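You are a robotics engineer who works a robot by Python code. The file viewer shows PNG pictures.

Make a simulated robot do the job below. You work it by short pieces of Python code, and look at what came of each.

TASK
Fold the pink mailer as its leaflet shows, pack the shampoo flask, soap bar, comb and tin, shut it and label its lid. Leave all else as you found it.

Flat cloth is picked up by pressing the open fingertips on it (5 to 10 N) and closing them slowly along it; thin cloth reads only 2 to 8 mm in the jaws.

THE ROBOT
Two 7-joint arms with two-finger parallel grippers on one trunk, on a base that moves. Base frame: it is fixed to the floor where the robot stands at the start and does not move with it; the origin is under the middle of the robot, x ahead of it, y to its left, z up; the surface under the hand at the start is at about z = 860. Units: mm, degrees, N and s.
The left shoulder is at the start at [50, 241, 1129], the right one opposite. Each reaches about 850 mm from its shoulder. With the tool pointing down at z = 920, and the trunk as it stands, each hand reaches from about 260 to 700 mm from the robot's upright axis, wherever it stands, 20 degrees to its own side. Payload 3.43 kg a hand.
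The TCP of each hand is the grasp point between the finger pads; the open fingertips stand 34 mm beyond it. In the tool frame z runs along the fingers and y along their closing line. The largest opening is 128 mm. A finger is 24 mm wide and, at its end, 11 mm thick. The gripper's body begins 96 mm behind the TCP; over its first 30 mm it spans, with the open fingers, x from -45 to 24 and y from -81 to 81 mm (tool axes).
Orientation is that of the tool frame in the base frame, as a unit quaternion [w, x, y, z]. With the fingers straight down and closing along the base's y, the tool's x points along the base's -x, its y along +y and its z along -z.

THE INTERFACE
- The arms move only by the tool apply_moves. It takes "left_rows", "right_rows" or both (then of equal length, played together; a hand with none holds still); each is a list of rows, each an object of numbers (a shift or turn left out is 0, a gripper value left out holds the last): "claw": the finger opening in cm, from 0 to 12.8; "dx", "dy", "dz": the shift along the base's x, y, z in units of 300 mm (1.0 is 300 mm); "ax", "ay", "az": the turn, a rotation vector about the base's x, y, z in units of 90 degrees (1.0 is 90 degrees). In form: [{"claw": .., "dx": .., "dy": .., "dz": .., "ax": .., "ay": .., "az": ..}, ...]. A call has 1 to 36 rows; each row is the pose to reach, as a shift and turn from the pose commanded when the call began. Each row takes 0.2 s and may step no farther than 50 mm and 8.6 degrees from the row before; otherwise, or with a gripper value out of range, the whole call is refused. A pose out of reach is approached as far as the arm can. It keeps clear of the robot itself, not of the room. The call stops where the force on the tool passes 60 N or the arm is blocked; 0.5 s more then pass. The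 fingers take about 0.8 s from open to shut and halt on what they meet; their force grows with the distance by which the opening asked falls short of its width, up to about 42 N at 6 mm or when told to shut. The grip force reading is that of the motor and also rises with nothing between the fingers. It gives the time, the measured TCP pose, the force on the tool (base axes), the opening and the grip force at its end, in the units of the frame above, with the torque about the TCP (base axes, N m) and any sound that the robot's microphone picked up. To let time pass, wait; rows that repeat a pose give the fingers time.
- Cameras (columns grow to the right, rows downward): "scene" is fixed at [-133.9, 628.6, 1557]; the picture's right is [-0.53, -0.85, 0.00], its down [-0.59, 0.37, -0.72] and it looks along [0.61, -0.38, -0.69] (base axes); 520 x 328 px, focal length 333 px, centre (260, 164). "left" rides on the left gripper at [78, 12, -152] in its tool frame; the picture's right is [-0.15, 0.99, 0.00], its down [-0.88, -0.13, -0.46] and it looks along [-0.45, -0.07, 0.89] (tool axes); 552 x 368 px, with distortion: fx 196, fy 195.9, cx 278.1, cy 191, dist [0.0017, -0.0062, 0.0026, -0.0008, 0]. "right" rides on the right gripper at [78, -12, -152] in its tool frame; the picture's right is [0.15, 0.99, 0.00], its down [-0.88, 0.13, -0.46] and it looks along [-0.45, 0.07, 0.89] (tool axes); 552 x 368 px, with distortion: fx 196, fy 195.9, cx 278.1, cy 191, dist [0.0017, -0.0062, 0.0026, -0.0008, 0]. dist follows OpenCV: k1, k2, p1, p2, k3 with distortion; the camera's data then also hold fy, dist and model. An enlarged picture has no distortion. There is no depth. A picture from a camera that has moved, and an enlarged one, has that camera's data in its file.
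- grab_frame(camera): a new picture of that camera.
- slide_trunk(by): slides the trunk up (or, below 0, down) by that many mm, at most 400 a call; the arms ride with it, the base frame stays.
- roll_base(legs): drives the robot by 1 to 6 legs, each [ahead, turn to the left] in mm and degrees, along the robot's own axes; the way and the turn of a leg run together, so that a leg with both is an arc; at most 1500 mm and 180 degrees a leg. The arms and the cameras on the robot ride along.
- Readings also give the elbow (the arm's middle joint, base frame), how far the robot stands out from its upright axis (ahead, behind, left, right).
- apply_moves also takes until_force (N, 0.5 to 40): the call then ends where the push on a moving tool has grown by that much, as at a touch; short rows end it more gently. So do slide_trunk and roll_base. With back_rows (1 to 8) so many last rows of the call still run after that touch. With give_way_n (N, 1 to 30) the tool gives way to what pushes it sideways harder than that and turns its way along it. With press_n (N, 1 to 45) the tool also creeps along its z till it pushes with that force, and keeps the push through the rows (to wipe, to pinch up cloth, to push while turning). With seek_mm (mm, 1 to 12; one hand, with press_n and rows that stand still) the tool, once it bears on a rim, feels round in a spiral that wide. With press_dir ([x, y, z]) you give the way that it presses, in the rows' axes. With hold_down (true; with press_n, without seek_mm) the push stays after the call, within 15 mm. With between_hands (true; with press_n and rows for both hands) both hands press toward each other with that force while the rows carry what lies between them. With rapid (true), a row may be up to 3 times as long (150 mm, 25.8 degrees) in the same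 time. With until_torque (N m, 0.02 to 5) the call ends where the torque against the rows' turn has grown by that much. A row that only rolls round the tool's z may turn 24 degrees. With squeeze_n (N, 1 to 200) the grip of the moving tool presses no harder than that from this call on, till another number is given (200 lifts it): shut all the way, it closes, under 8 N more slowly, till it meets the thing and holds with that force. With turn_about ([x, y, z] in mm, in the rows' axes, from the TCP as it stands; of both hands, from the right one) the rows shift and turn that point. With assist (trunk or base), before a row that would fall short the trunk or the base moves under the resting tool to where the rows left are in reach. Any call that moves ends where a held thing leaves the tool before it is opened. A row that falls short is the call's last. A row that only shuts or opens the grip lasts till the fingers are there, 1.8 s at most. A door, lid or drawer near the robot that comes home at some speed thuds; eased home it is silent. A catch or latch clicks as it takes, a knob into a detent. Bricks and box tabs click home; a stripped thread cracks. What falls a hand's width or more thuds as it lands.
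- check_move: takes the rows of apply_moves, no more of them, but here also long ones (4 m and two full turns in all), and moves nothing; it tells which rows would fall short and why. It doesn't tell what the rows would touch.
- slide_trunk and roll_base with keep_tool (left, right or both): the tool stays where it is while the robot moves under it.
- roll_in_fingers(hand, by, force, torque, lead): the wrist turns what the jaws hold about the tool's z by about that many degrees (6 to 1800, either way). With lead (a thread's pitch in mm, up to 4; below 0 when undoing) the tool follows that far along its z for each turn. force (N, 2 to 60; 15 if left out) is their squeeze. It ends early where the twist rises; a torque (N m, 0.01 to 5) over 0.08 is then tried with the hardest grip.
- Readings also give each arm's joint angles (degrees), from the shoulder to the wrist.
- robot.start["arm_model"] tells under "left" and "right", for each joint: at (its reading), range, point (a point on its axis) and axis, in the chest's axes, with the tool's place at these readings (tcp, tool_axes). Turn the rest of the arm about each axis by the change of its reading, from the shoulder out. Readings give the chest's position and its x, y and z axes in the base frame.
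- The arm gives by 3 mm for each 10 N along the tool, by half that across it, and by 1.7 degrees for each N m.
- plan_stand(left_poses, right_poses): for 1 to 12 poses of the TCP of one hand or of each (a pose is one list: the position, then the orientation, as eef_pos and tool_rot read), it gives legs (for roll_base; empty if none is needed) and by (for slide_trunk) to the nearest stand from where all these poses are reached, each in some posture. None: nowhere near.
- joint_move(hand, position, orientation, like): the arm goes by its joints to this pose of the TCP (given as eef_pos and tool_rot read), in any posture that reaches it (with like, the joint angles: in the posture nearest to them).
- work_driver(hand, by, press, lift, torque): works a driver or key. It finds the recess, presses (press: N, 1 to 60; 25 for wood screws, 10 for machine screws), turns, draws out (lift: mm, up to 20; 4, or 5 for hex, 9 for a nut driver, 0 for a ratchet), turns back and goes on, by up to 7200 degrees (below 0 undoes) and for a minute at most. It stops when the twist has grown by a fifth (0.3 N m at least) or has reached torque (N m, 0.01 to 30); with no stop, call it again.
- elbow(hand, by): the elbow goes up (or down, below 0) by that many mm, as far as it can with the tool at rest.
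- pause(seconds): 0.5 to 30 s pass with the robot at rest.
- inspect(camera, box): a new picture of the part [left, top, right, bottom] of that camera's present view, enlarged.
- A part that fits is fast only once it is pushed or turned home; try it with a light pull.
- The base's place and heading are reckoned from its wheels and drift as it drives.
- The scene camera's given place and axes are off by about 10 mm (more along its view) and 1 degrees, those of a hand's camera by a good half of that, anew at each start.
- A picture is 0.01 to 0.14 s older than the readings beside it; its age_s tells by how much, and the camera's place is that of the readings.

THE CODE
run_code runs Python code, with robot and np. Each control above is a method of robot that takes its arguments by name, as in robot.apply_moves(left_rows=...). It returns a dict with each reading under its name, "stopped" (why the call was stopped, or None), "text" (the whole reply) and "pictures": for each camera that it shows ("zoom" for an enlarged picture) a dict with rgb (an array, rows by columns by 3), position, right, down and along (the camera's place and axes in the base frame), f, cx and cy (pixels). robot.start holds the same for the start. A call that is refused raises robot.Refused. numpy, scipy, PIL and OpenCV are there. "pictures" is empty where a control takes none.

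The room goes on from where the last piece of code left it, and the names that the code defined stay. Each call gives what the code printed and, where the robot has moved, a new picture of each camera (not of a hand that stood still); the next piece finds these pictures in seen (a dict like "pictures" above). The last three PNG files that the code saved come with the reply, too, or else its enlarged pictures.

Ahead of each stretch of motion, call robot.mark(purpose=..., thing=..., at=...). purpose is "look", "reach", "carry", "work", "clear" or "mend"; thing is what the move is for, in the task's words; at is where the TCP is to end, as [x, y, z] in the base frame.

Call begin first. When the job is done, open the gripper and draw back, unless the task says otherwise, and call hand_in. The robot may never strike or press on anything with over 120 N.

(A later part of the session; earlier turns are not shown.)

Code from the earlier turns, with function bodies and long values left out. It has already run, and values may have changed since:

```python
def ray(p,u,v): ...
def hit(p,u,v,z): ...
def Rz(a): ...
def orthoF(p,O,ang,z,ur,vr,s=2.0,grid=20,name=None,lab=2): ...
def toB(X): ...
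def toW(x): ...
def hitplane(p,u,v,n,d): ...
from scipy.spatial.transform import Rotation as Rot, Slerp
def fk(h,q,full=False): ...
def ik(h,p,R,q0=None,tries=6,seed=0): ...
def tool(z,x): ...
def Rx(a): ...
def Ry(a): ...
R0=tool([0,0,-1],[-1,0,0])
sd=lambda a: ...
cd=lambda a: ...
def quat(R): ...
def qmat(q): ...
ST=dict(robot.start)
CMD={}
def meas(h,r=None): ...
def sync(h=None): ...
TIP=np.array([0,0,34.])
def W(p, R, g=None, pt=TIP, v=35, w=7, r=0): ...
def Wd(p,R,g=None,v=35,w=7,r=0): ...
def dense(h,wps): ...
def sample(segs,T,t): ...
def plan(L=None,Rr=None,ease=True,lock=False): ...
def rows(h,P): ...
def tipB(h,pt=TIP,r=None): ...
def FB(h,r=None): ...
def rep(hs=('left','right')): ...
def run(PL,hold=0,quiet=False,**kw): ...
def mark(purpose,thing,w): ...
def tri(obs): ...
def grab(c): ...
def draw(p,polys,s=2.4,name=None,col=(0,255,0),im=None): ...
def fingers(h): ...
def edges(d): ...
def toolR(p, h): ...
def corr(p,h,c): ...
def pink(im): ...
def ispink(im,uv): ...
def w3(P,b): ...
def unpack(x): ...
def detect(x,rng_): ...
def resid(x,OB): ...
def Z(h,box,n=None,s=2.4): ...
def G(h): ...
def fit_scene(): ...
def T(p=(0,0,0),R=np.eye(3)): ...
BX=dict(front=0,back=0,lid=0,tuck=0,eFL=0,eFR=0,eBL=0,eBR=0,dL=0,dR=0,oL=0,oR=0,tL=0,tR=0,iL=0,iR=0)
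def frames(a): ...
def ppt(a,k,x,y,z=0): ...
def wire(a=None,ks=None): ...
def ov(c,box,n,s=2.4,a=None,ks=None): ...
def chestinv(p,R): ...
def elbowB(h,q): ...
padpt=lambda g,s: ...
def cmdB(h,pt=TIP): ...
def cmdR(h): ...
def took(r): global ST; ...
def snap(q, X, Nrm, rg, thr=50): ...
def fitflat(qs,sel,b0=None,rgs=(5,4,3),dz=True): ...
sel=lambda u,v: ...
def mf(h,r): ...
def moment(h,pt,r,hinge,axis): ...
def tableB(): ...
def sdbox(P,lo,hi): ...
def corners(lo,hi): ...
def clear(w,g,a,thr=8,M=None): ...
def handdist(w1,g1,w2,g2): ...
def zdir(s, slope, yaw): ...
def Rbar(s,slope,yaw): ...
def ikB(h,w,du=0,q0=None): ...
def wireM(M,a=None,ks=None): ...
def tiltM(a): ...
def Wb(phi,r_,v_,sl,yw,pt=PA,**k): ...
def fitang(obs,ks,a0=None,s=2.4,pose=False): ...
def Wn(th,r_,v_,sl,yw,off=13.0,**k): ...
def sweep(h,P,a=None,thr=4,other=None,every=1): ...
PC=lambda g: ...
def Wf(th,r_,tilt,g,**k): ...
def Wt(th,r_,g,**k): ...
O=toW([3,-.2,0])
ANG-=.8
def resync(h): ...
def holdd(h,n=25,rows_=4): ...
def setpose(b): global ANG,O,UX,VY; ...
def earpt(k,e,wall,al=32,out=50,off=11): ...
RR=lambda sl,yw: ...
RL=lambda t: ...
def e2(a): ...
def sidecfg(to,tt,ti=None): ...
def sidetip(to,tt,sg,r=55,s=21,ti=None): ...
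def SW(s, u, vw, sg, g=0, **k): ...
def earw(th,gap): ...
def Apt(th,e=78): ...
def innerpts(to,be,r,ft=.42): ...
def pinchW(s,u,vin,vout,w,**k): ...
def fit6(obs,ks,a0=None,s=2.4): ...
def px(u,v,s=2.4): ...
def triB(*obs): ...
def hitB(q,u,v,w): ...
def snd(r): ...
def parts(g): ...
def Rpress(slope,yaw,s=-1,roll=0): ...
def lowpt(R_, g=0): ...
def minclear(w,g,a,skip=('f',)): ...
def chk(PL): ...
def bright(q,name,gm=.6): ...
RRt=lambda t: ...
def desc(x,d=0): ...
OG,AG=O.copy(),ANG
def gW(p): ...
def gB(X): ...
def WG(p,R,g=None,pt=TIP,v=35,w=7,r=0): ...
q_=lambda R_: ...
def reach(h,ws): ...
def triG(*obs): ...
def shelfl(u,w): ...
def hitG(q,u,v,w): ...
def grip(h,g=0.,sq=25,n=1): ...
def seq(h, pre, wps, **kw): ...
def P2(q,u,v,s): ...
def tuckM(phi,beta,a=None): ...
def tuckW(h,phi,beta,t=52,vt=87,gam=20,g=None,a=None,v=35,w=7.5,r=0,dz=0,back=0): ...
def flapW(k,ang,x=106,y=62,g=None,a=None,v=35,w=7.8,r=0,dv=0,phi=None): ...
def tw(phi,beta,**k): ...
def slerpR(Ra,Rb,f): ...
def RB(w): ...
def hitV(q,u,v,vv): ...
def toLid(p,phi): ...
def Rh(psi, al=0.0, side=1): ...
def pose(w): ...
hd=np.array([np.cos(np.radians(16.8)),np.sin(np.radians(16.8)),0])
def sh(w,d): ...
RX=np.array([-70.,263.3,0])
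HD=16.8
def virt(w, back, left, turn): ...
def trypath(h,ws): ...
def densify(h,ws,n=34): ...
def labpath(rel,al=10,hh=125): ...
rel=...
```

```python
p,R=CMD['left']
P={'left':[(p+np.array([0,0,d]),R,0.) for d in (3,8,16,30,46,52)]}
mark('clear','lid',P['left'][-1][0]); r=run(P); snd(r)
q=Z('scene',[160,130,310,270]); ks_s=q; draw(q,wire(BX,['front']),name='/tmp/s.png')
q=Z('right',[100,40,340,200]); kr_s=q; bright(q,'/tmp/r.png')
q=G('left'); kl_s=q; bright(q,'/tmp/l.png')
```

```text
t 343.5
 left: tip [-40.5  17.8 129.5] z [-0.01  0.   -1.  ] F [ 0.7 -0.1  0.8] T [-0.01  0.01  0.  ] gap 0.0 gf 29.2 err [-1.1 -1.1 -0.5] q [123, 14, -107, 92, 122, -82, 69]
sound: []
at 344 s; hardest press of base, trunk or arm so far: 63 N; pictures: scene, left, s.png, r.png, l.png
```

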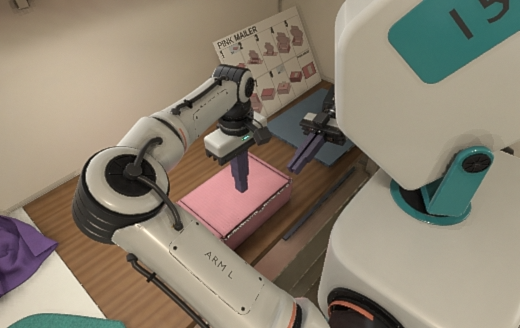

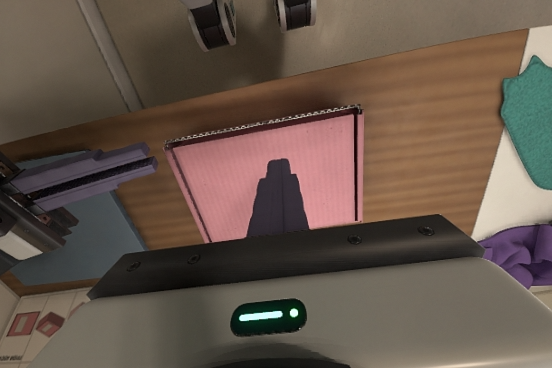

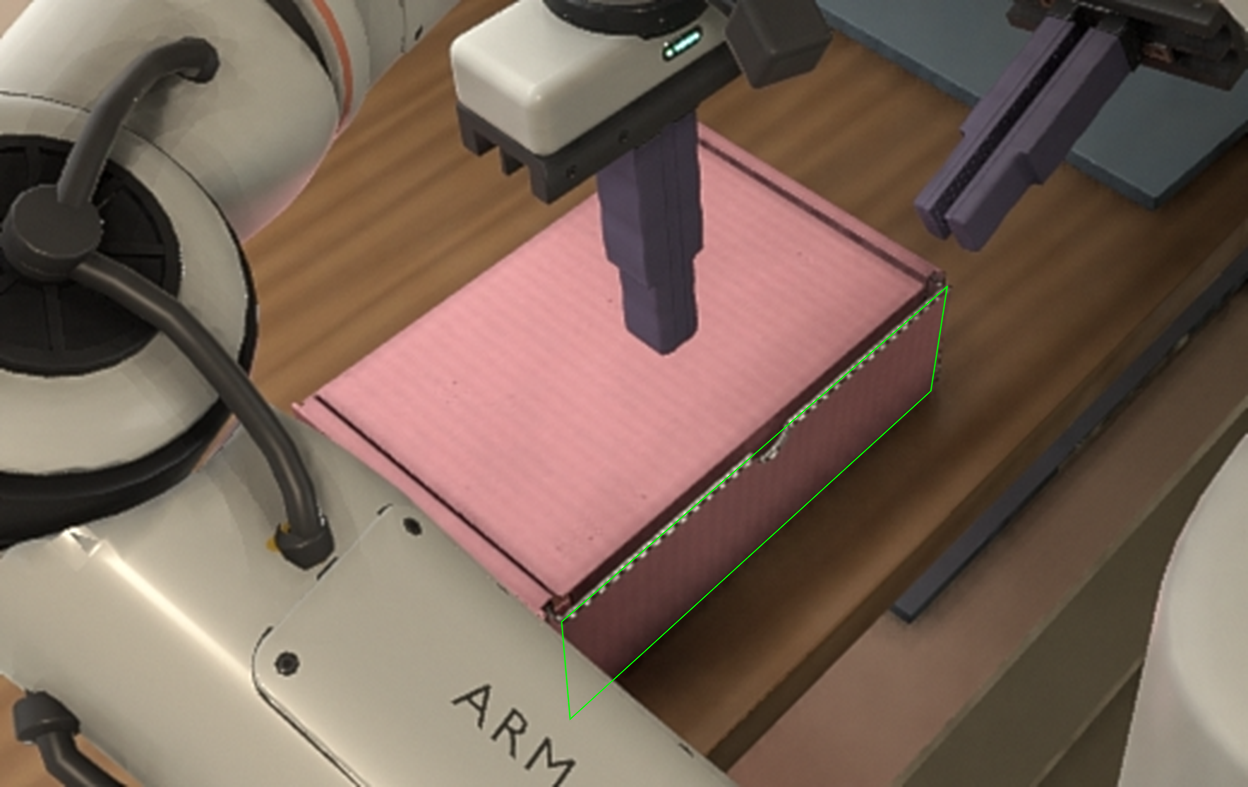

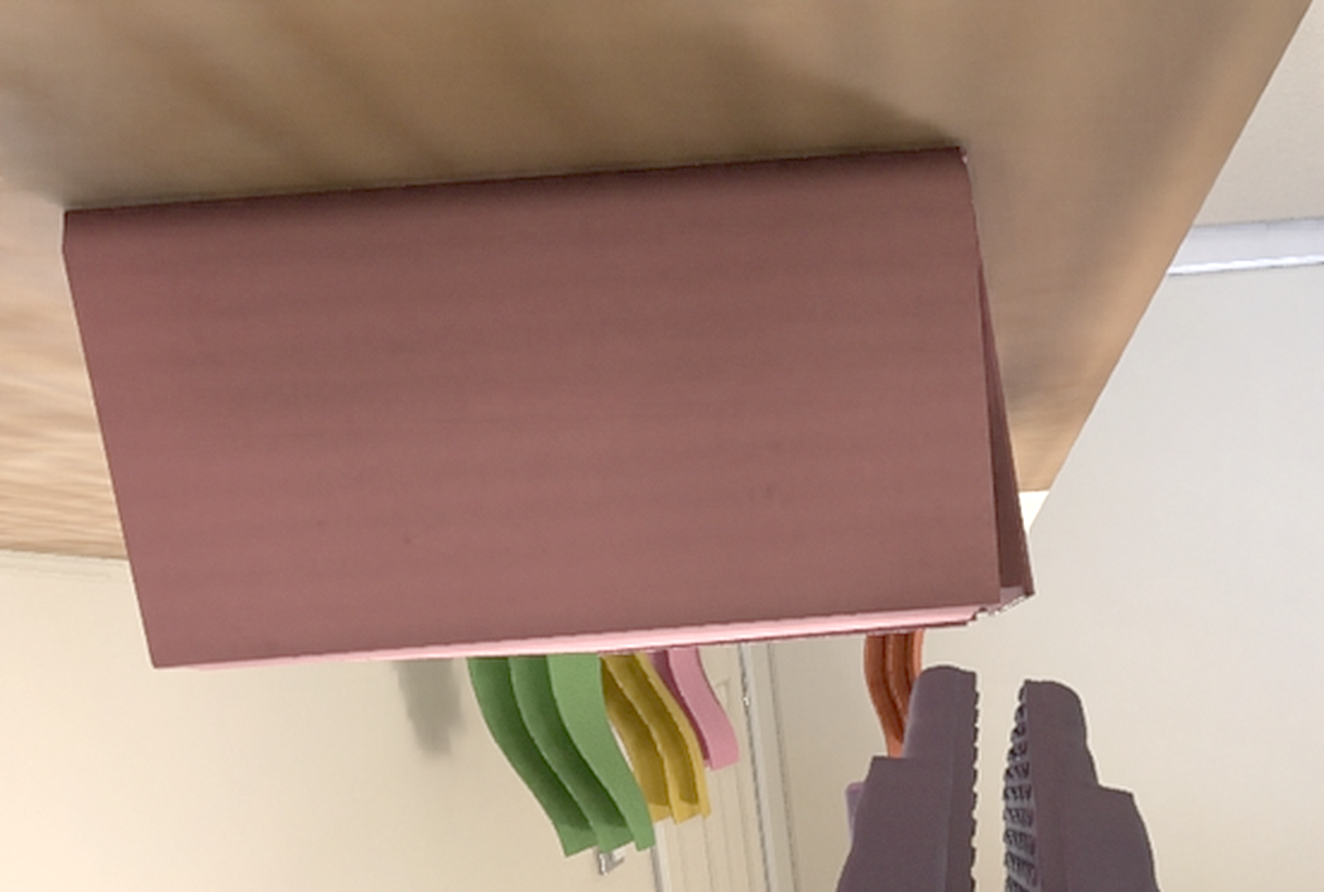

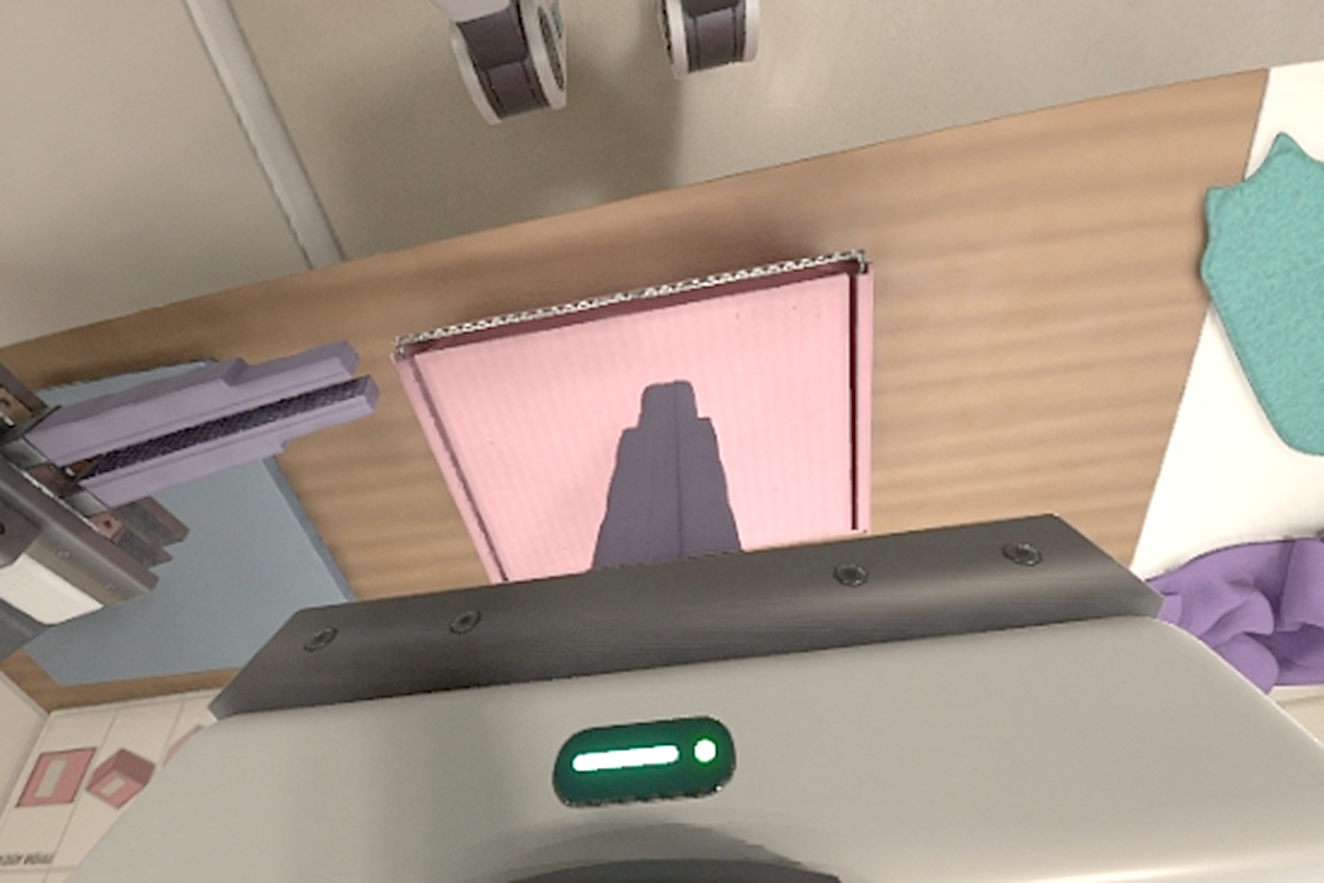

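```python
q=Z('scene',[255,55,325,105]); bright(q,'/tmp/s.png'); ks_lf=q
q=Z('left',[0,295,80,350]); bright(q,'/tmp/l.png'); kl_lf=q
```

```text
at 344 s; hardest press of base, trunk or arm so far: 63 N; pictures: s.png, l.png
```

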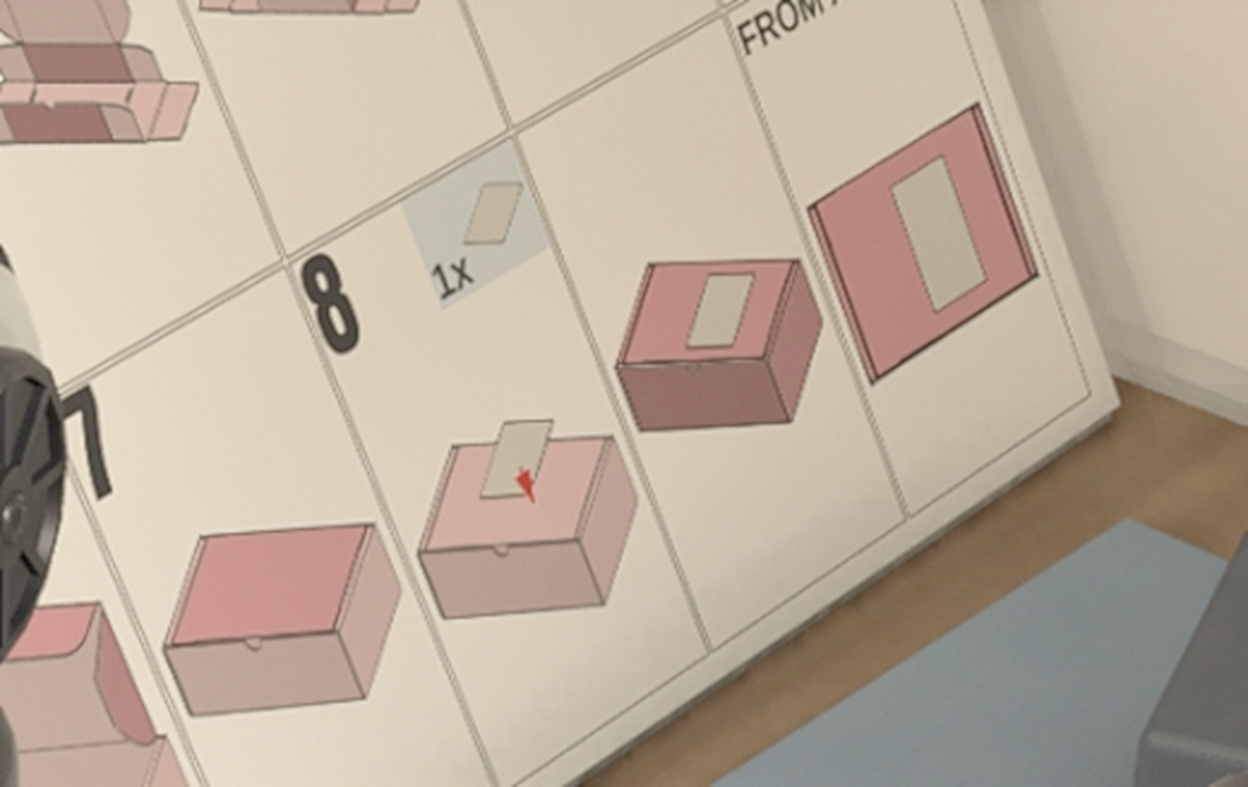

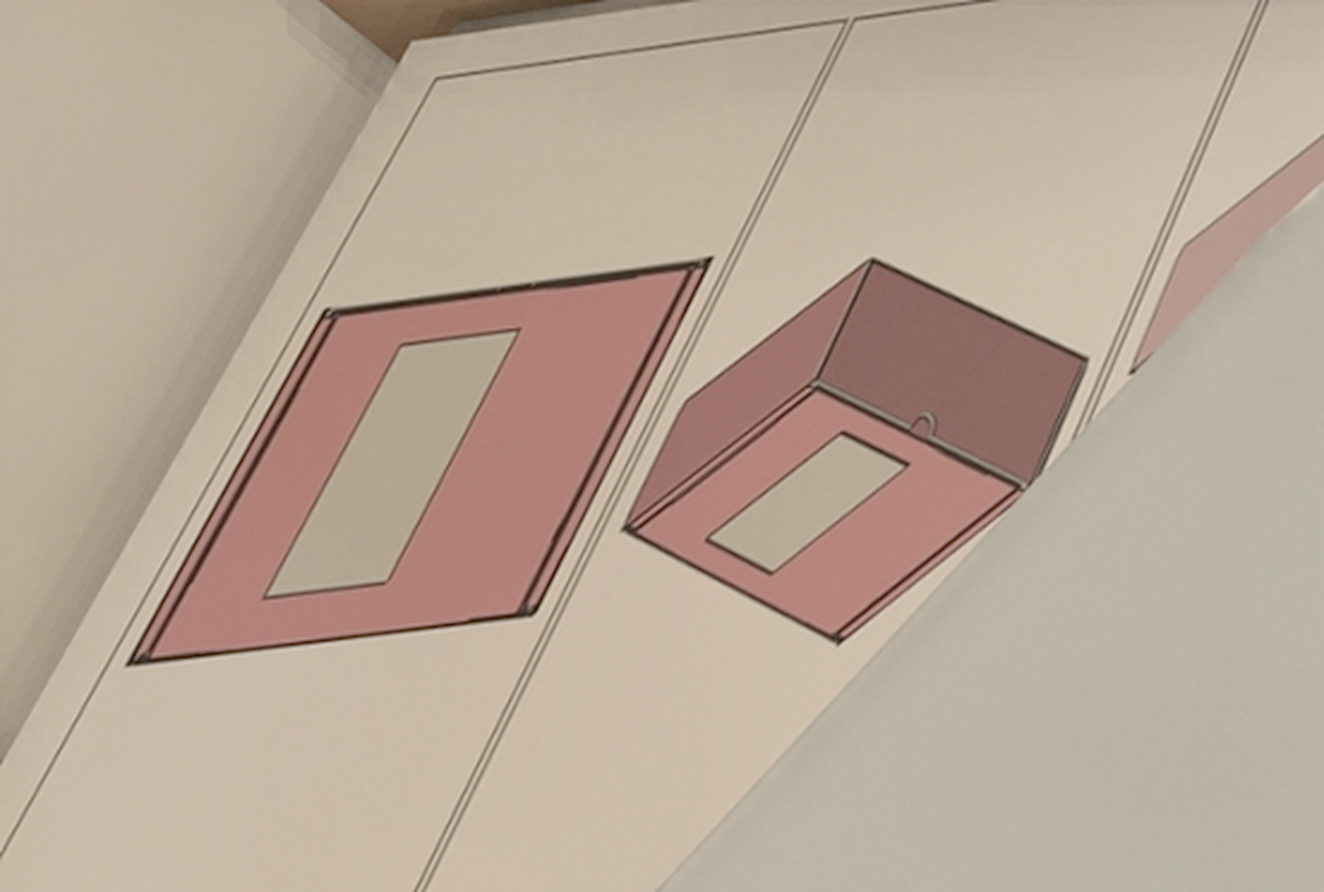

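```python
import cv2
for box,lab in (([(808,208),(978,102),(1038,275),(873,385)],[(890,189),(943,154),(987,279),(936,312)]),([(536,613),(127,665),(325,310),(713,257)],[(388,582),(264,599),(399,346),(521,328)])):
    H=cv2.getPerspectiveTransform(np.float32(box),np.float32([(80,124.7),(80,-124.7),(-80,-124.7),(-80,124.7)]))
    c=cv2.perspectiveTransform(np.float32([lab]),H)[0]; print(c.round(1).tolist(),c.mean(0).round(1))
old={h:meas(h) for h in ('left','right')}; oldC={h:CMD[h] for h in old}
robot.mark(purpose='reach',thing='label',at=[float(x) for x in WG([65,-555,85.5],Rh(15))['p'].round(1)])
r=robot.roll_base(legs=[[-150,0]]); took(r); print(r['stopped'],ST['robot x, y, heading'],ST['t'])
for h in old:
    p,R=meas(h); Rm=R@old[h][1].T
    CMD[h]=(p+Rm@(oldC[h][0]-old[h][0]),Rm@oldC[h][1]); print(h,((p-old[h][0])@Rz(ANG)).round(1),np.degrees(Rot.from_matrix(Rm).as_rotvec()).round(2))
rep()
q=G('left'); kl_t=q; draw(q,wire(BX,['front','lid','tL','tR']),name='/tmp/l.png')
q=Z('scene',[160,130,310,270]); ks_t=q; draw(q,wire(BX,['front','lid','tL','tR']),name='/tmp/s.png')
```

```text
[[56.400001525878906, 20.299999237060547], [57.599998474121094, -58.900001525878906], [-57.29999923706055, -58.900001525878906], [-56.79999923706055, 18.0]] [ -0.  -19.9]
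[[57.099998474121094, 18.100000381469727], [57.599998474121094, -57.79999923706055], [-56.400001525878906, -59.29999923706055], [-57.20000076293945, 18.200000762939453]] [  0.3 -20.2]
None [-211.6, 217.9, 16.7] 345.1
left [-149.5   -1.6    0.8] [0.   0.   0.13]
right [-148.3   -2.5   -0.7] [-0.23 -0.    0.15]
 left: tip [-190.    16.2  130.3] z [-0.01  0.   -1.  ] F [-0.3 -0.2  0.5] T [0.01 0.01 0.07] gap 0.0 gf 28.5 err [-1.1 -1.1 -0.5] q [123, 14, -107, 92, 122, -82, 69]
 right: tip [-222.8 -129.8  102.7] z [-0.05  0.95 -0.3 ] F [ 0.1 -0.4 -0.5] T [ 0.04 -0.01 -0.01] gap 6.9 gf 0.1 err [-1.5  0.4 -0.3] q [16, 35, 2, 110, 111, -92, -42]
at 345 s; hardest press of base, trunk or arm so far: 63 N; pictures: scene, right, left, l.png, s.png
```

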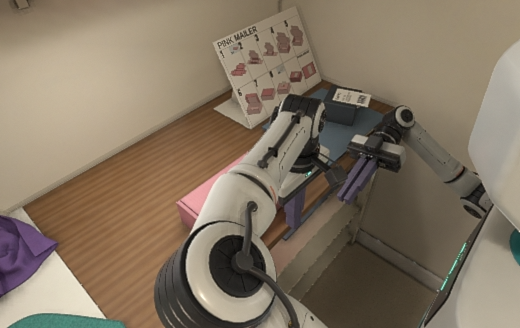

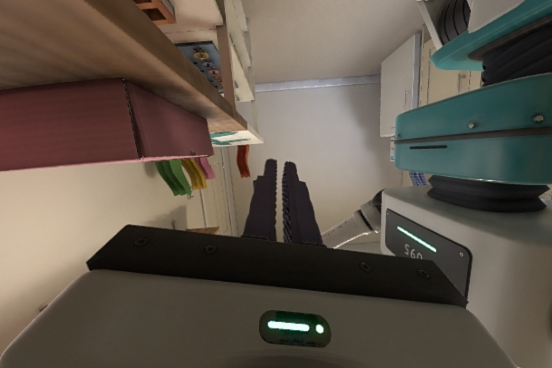

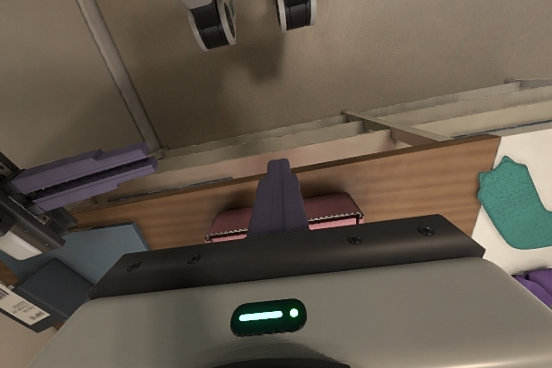

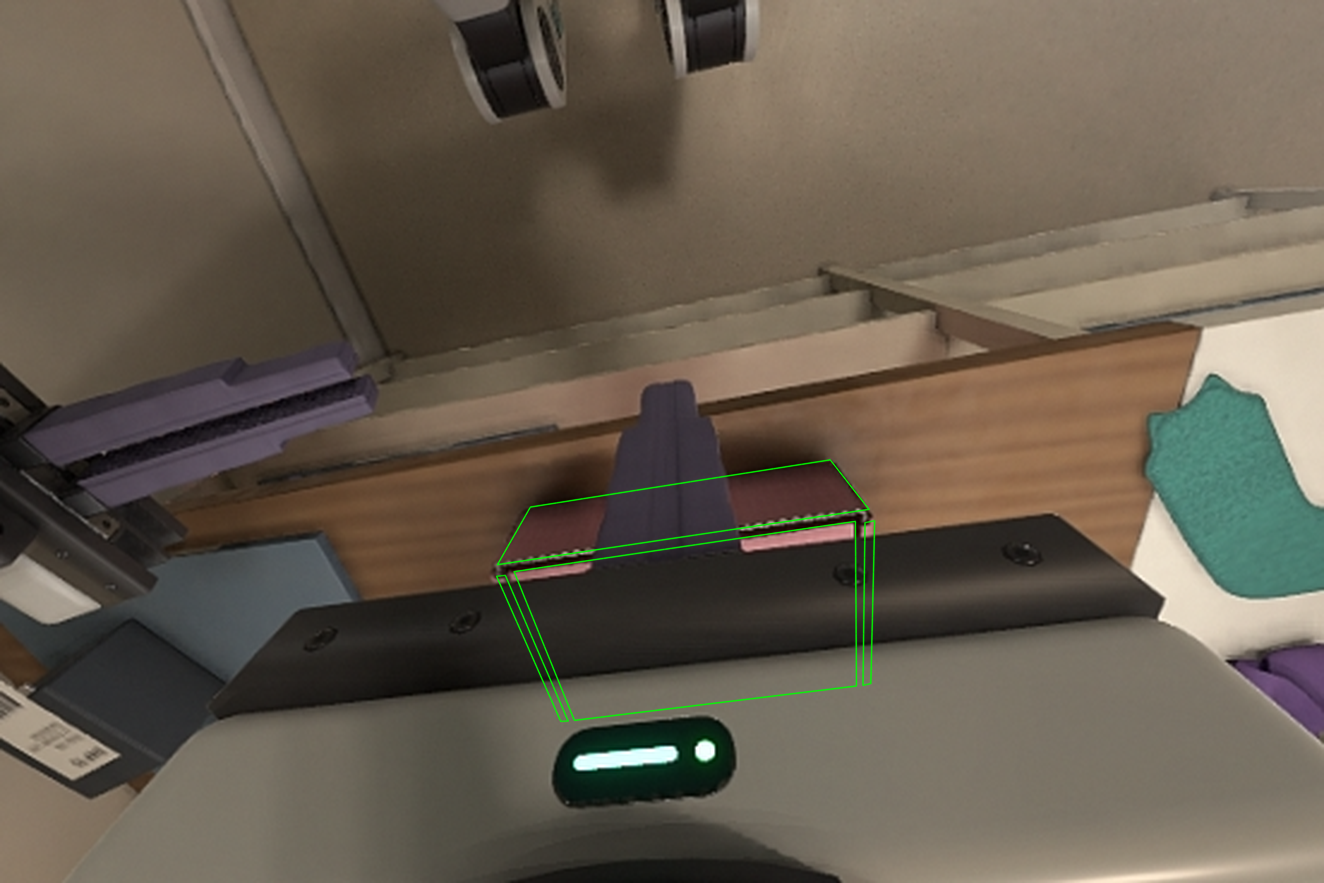

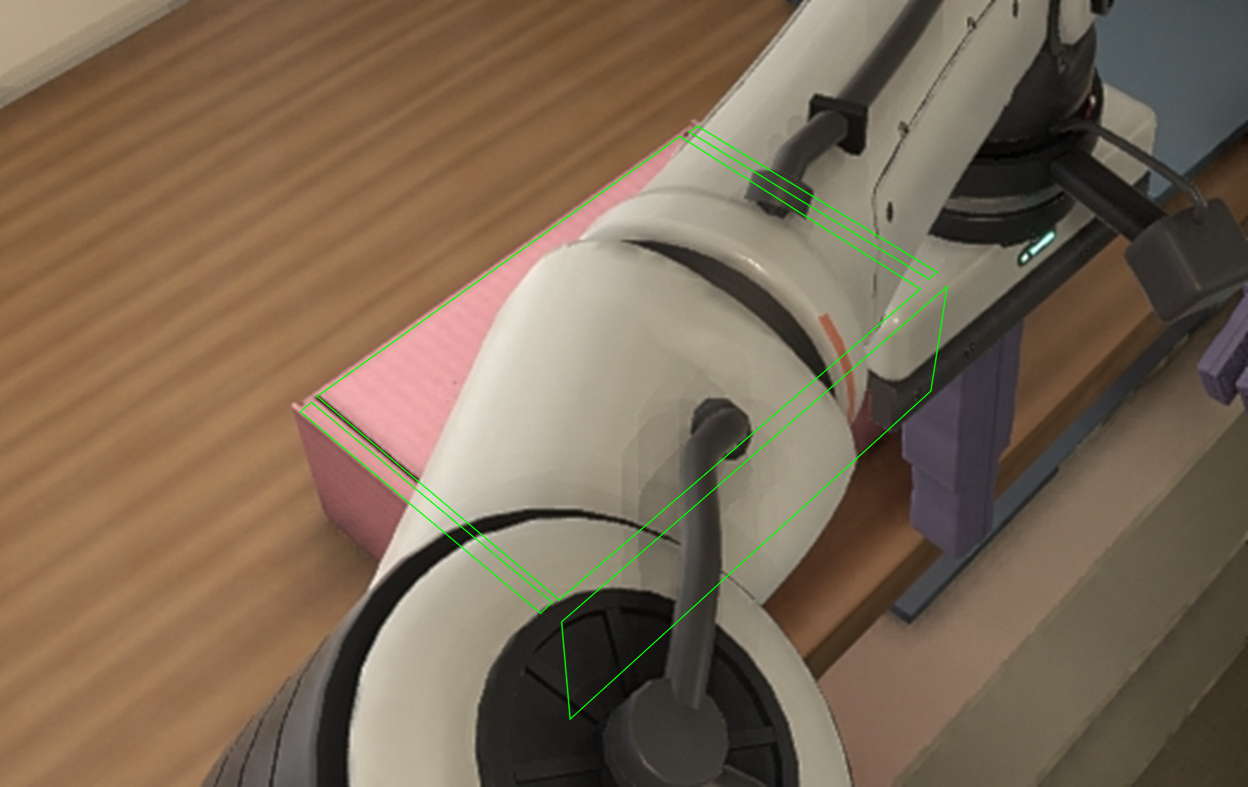

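```python
q=Z('scene',[322,80,382,118]); bright(q,'/tmp/s.png'); ks_lab=q
rel=-5.5
Ra=Rz(-AG)@CMD['right'][1]; Rb=Rh(20.5+rel)
Rr=[WG([-95,-330,112],slerpR(Ra,Rb,.45),14,v=42,w=8,r=2),WG([-20,-545,92],slerpR(Ra,Rb,.95),18,v=42,w=8,r=1.2),WG([15,-569,86],Rb,18,v=28)]
L=[W([-30,75,165],Rz(-15)@Ry(-18)@R0,0,v=20,w=4)]
P=plan(L,Rr); chk(P)
q0=ST['right_joint angles']
for p_,R_,g_ in P['right'][::3]+[P['right'][-1]]:
    e=ikB('right',dict(p=p_,R=R_),q0=q0); q0=e[1]
    low=min(((corners(lo,hi)@R_.T+p_)[gB(corners(lo,hi)@R_.T+p_)[:,0]>-55][:,2].min() if (gB(corners(lo,hi)@R_.T+p_)[:,0]>-55).any() else 2000) for lo,hi in parts(g_).values())-860
    print(gB(p_+R_@TIP).round(),'wrist',gB(p_-236*R_[:,2]).round(),e,round(low))
sweep('left',P['left'],thr=20)
```

```text
17 rows: every row is in reach
[-128. -145.  105.] wrist [-120. -405.  178.] (0.0, [13, 47, -3, 110, 121, -81, -48], [-485.0, -479.0, 68.0]) 164
[-113. -232.  108.] wrist [-165. -497.  129.] (0.0, [-4, 42, 19, 104, 126, -84, -42], [-547.0, -463.0, 41.0]) 125
[ -95. -319.  111.] wrist [-215. -561.   94.] (0.0, [-9, 33, 35, 98, 126, -85, -30], [-574.0, -433.0, 16.0]) 1140
[ -69. -405.  105.] wrist [-253. -600.   72.] (0.0, [-8, 28, 46, 93, 121, -82, -15], [-574.0, -410.0, 1.0]) 95
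[ -39. -490.   97.] wrist [-273. -622.   71.] (0.0, [-5, 26, 53, 91, 111, -75, 3], [-563.0, -401.0, -4.0]) 75
[   4. -561.   88.] wrist [-256. -637.   85.] (0.0, [1, 28, 53, 87, 99, -66, 20], [-538.0, -411.0, 2.0]) 61
[  15. -569.   86.] wrist [-246. -639.   86.] (0.0, [2, 29, 52, 85, 97, -65, 21], [-529.0, -414.0, 5.0]) 60
at 345 s; hardest press of base, trunk or arm so far: 63 N; pictures: scene, s.png
```

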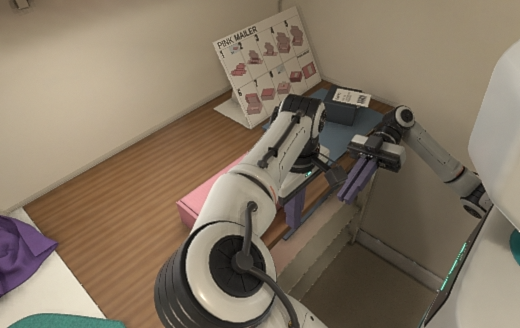

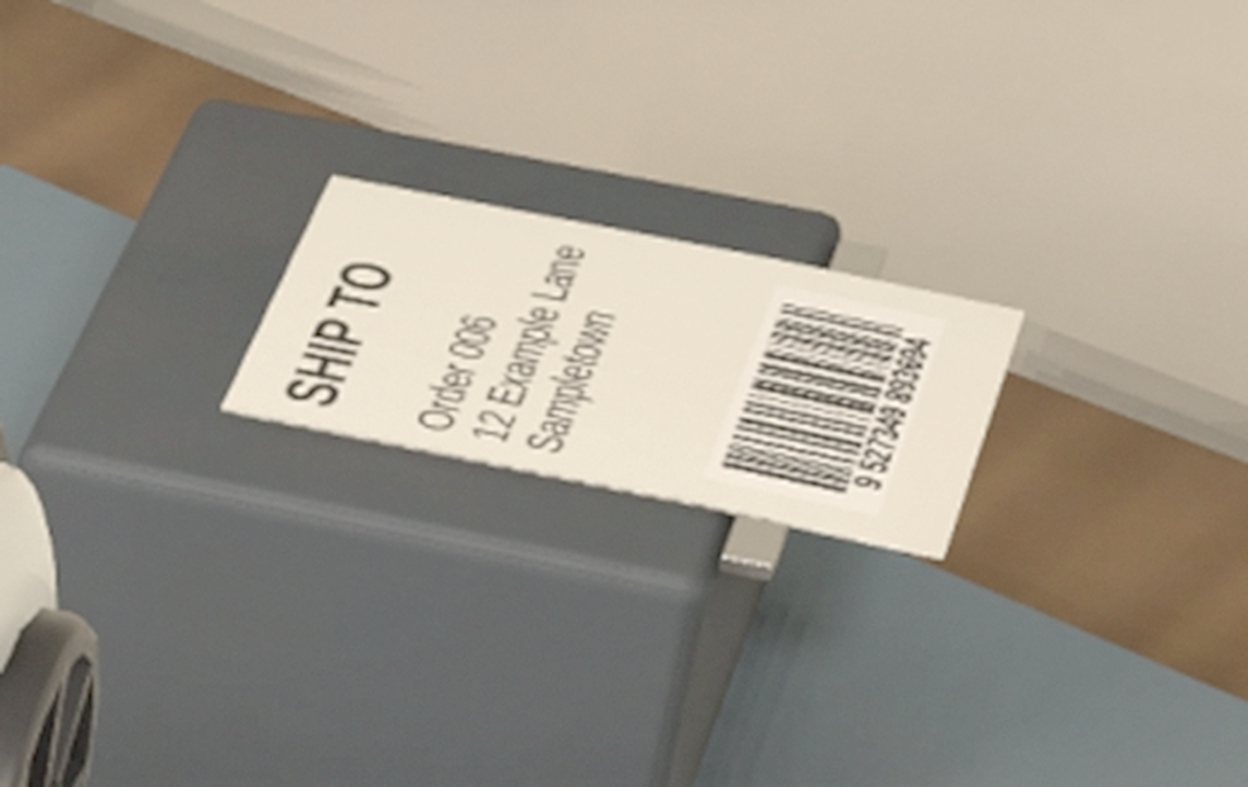

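```python
rel=-7.
Rb=Rh(20.5+rel)
Rr=[WG([-95,-330,112],slerpR(Ra,Rb,.45),14,v=42,w=8,r=2),WG([-20,-545,92],slerpR(Ra,Rb,.95),18,v=42,w=8,r=1.2),WG([18,-567,86],Rb,18,v=26)]
rest=[WG([65,-557,85.5],Rb),WG([45,-550,115],Rh(20.5+rel,3)),WG([45,-380,125],Rh(10+rel,10)),WG([45,-200,125],Rh(4+rel,10)),W([-38,-20,115],Rh(rel,10)),W([-38,-20,95],Rh(rel,9)),W([-75,-15,102],Rh(rel,9))]
PA=plan([W([-30,75,165],Rz(-15)@Ry(-18)@R0,0,v=30)]+[W([-30,75,165.1+i*.1],Rz(-15)@Ry(-18)@R0,0) for i in range(9)],Rr+rest,lock=True)
ok=chk(PA)
P=plan(L,Rr)
if ok and chk(P):
    mark('reach','label',rest[0]); r=run(P,squeeze_n=200); print(r['stopped']); snd(r); print(gB(np.array(ST['right_elbow'])).round())
    q=Z('right',[200,90,360,230]); kr_u=q; draw(q,fingers('right'),name='/tmp/r.png')
    q=Z('scene',[322,75,412,135]); ks_u=q; draw(q,fingers('right'),name='/tmp/s.png')
    q=G('left'); kl_u=q; draw(q,wire(BX,['front','lid','tL','tR']),name='/tmp/l.png')
```

```text
37 rows: every row is in reach
17 rows: every row is in reach
t 349.1
 left: tip [-31.5  72.9 162.3] z [ 0.29 -0.08 -0.95] F [-0.4 -0.4  0. ] T [-0.01  0.    0.03] gap 0.0 gf 28.6 err [-1.3 -2.2 -2.6] q [120, 20, -108, 78, 108, -76, 39]
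 right: tip [ -80.  -567.9   83. ] z [0.98 0.21 0.  ] F [-0.3 -0.2  0.7] T [-0.01 -0.01  0.  ] gap 18.2 gf 0.1 err [-1.   1.4 -1.6] q [-14, 40, 40, 87, 119, -44, 16]
None
sound: []
[-496. -466.   43.]
at 349 s; hardest press of base, trunk or arm so far: 63 N; pictures: scene, right, left, r.png, s.png, l.png
```

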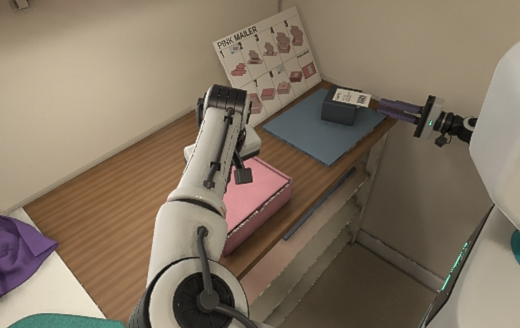

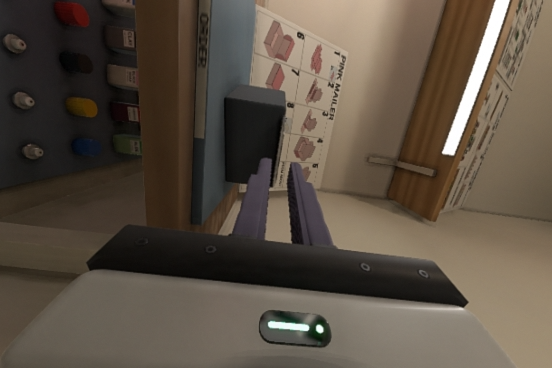

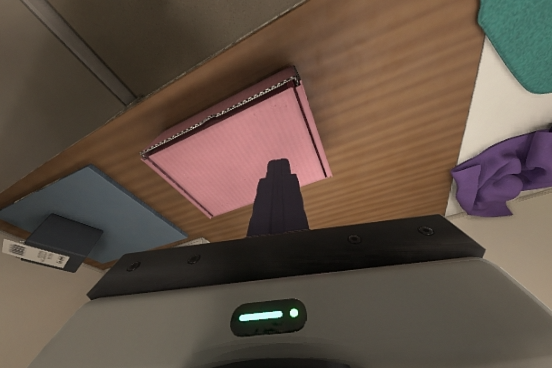

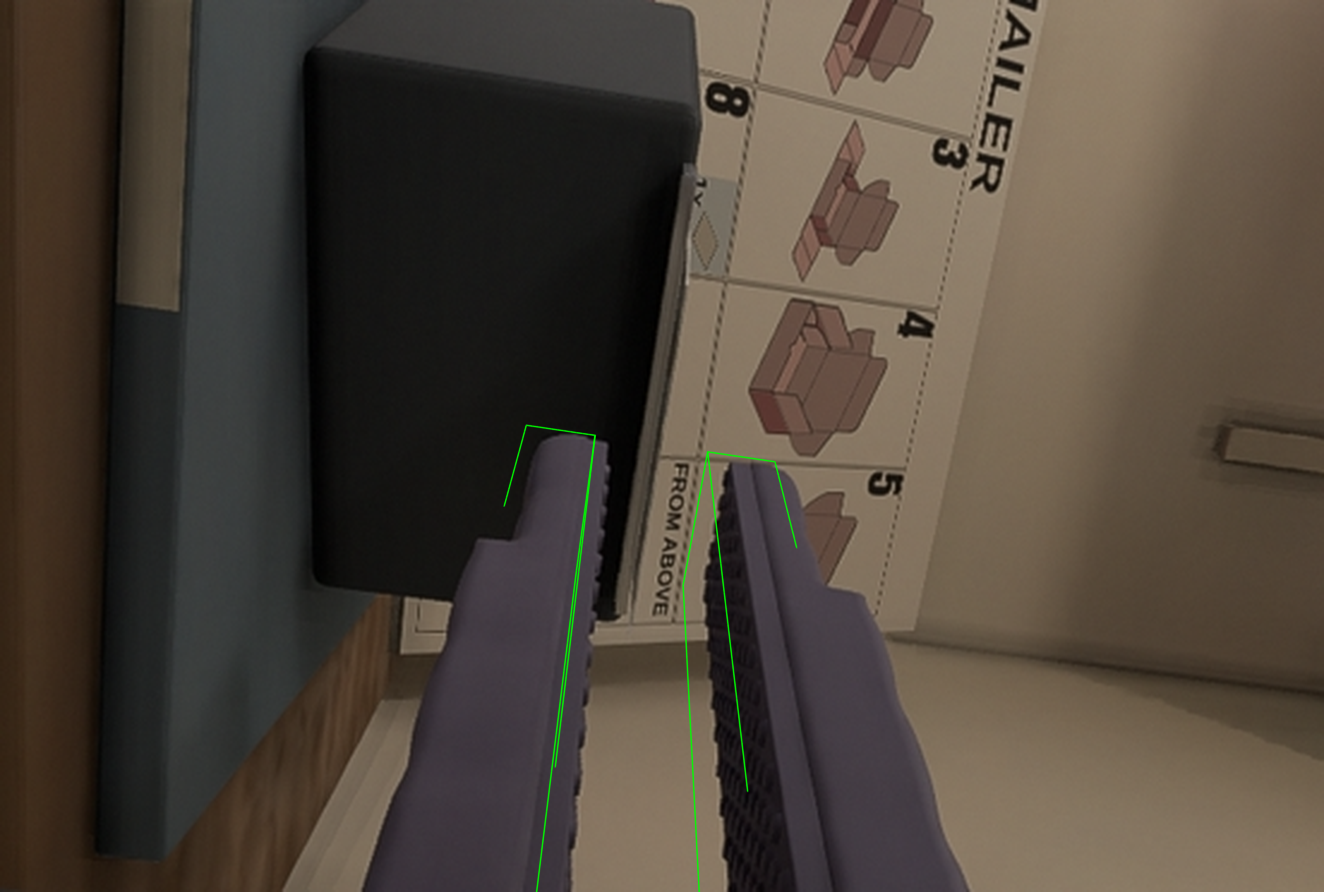

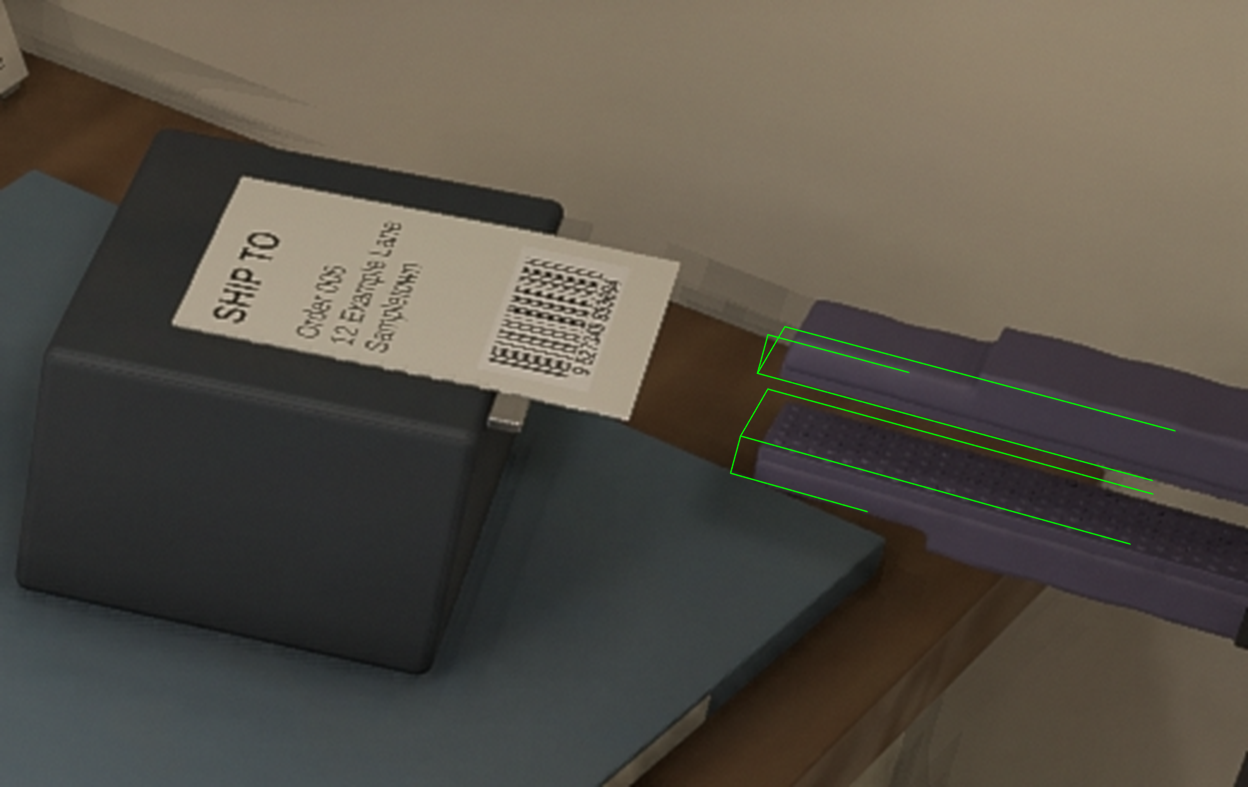

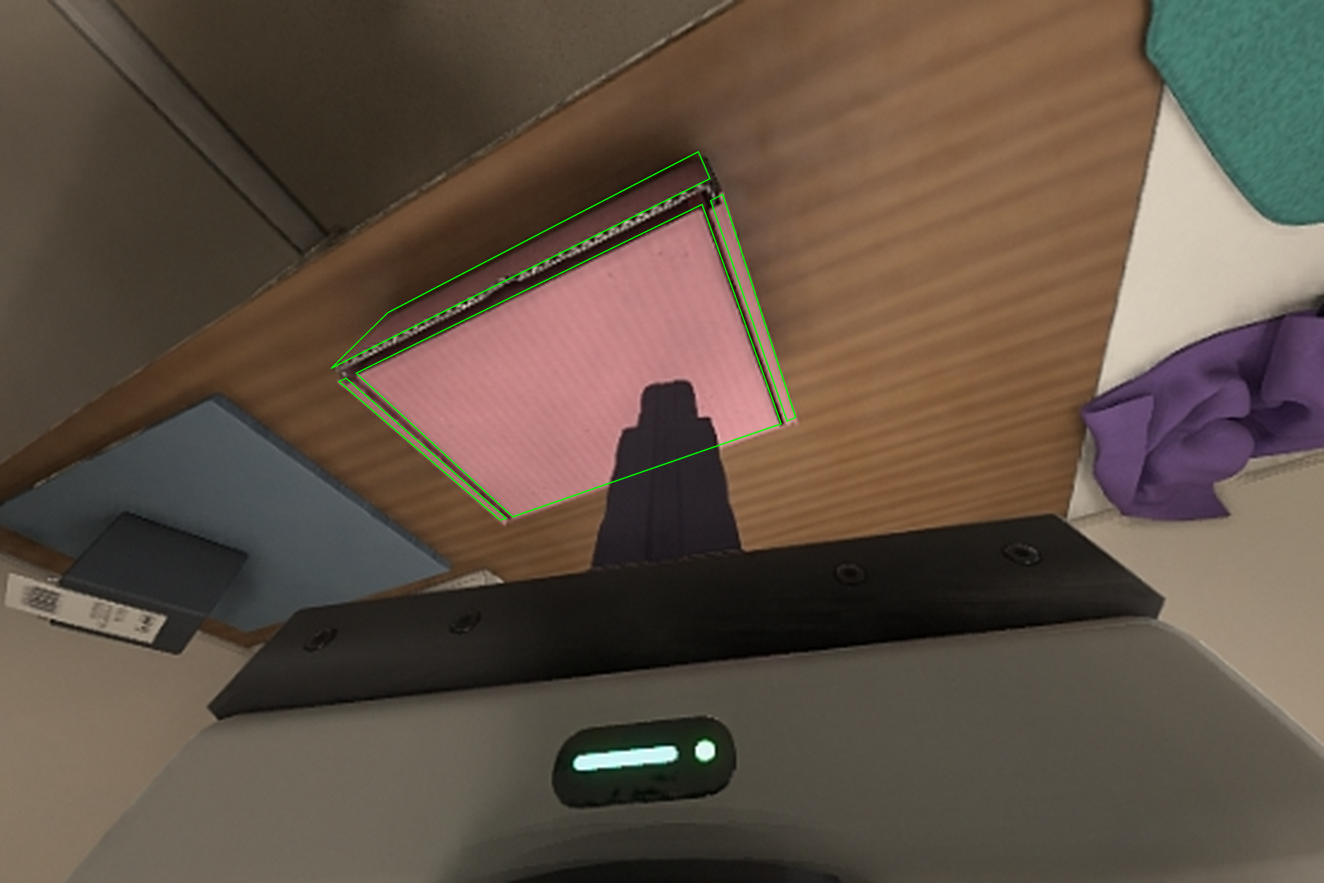

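```python
r=robot.grab_frame(camera='right'); print([k for k in r.keys()][:20]); print(r.get('right_eef_pos'),ST['right_eef_pos'])
q=Z('right',[255,105,305,195]); kr_v=q; draw(q,fingers('right'),name='/tmp/r.png',im=None); bright(q,'/tmp/r2.png')
print(q['rgb'].shape, gB(q['position']), (q['position']-meas('right')[0])@meas('right')[1])
print(triG((kr_u,689,283),(ks_u,629,419)))
print('scene only',[hitG(ks_u,*x,86).round(1) for x in ((629,419),(681,262),(172,325),(241,178))])
```

```text
['stopped', 'text', 'taken', 'pictures']
None [420.2, -185.3, 944.4]
(372, 552, 3) [-186.12914793 -533.75216263   74.23585205] [  77.67974847  -10.19522774 -156.39768261]
(array([  31.7, -527.8,   87.1]), [1.3, 1.3])
scene only [array([  31.8, -527. ,   86. ]), array([  58.6, -598.5,   86. ]), array([ 138.6, -487.8,   86. ]), array([ 165.4, -558.5,   86. ])]
at 349 s; hardest press of base, trunk or arm so far: 63 N; pictures: r.png, r2.png
```

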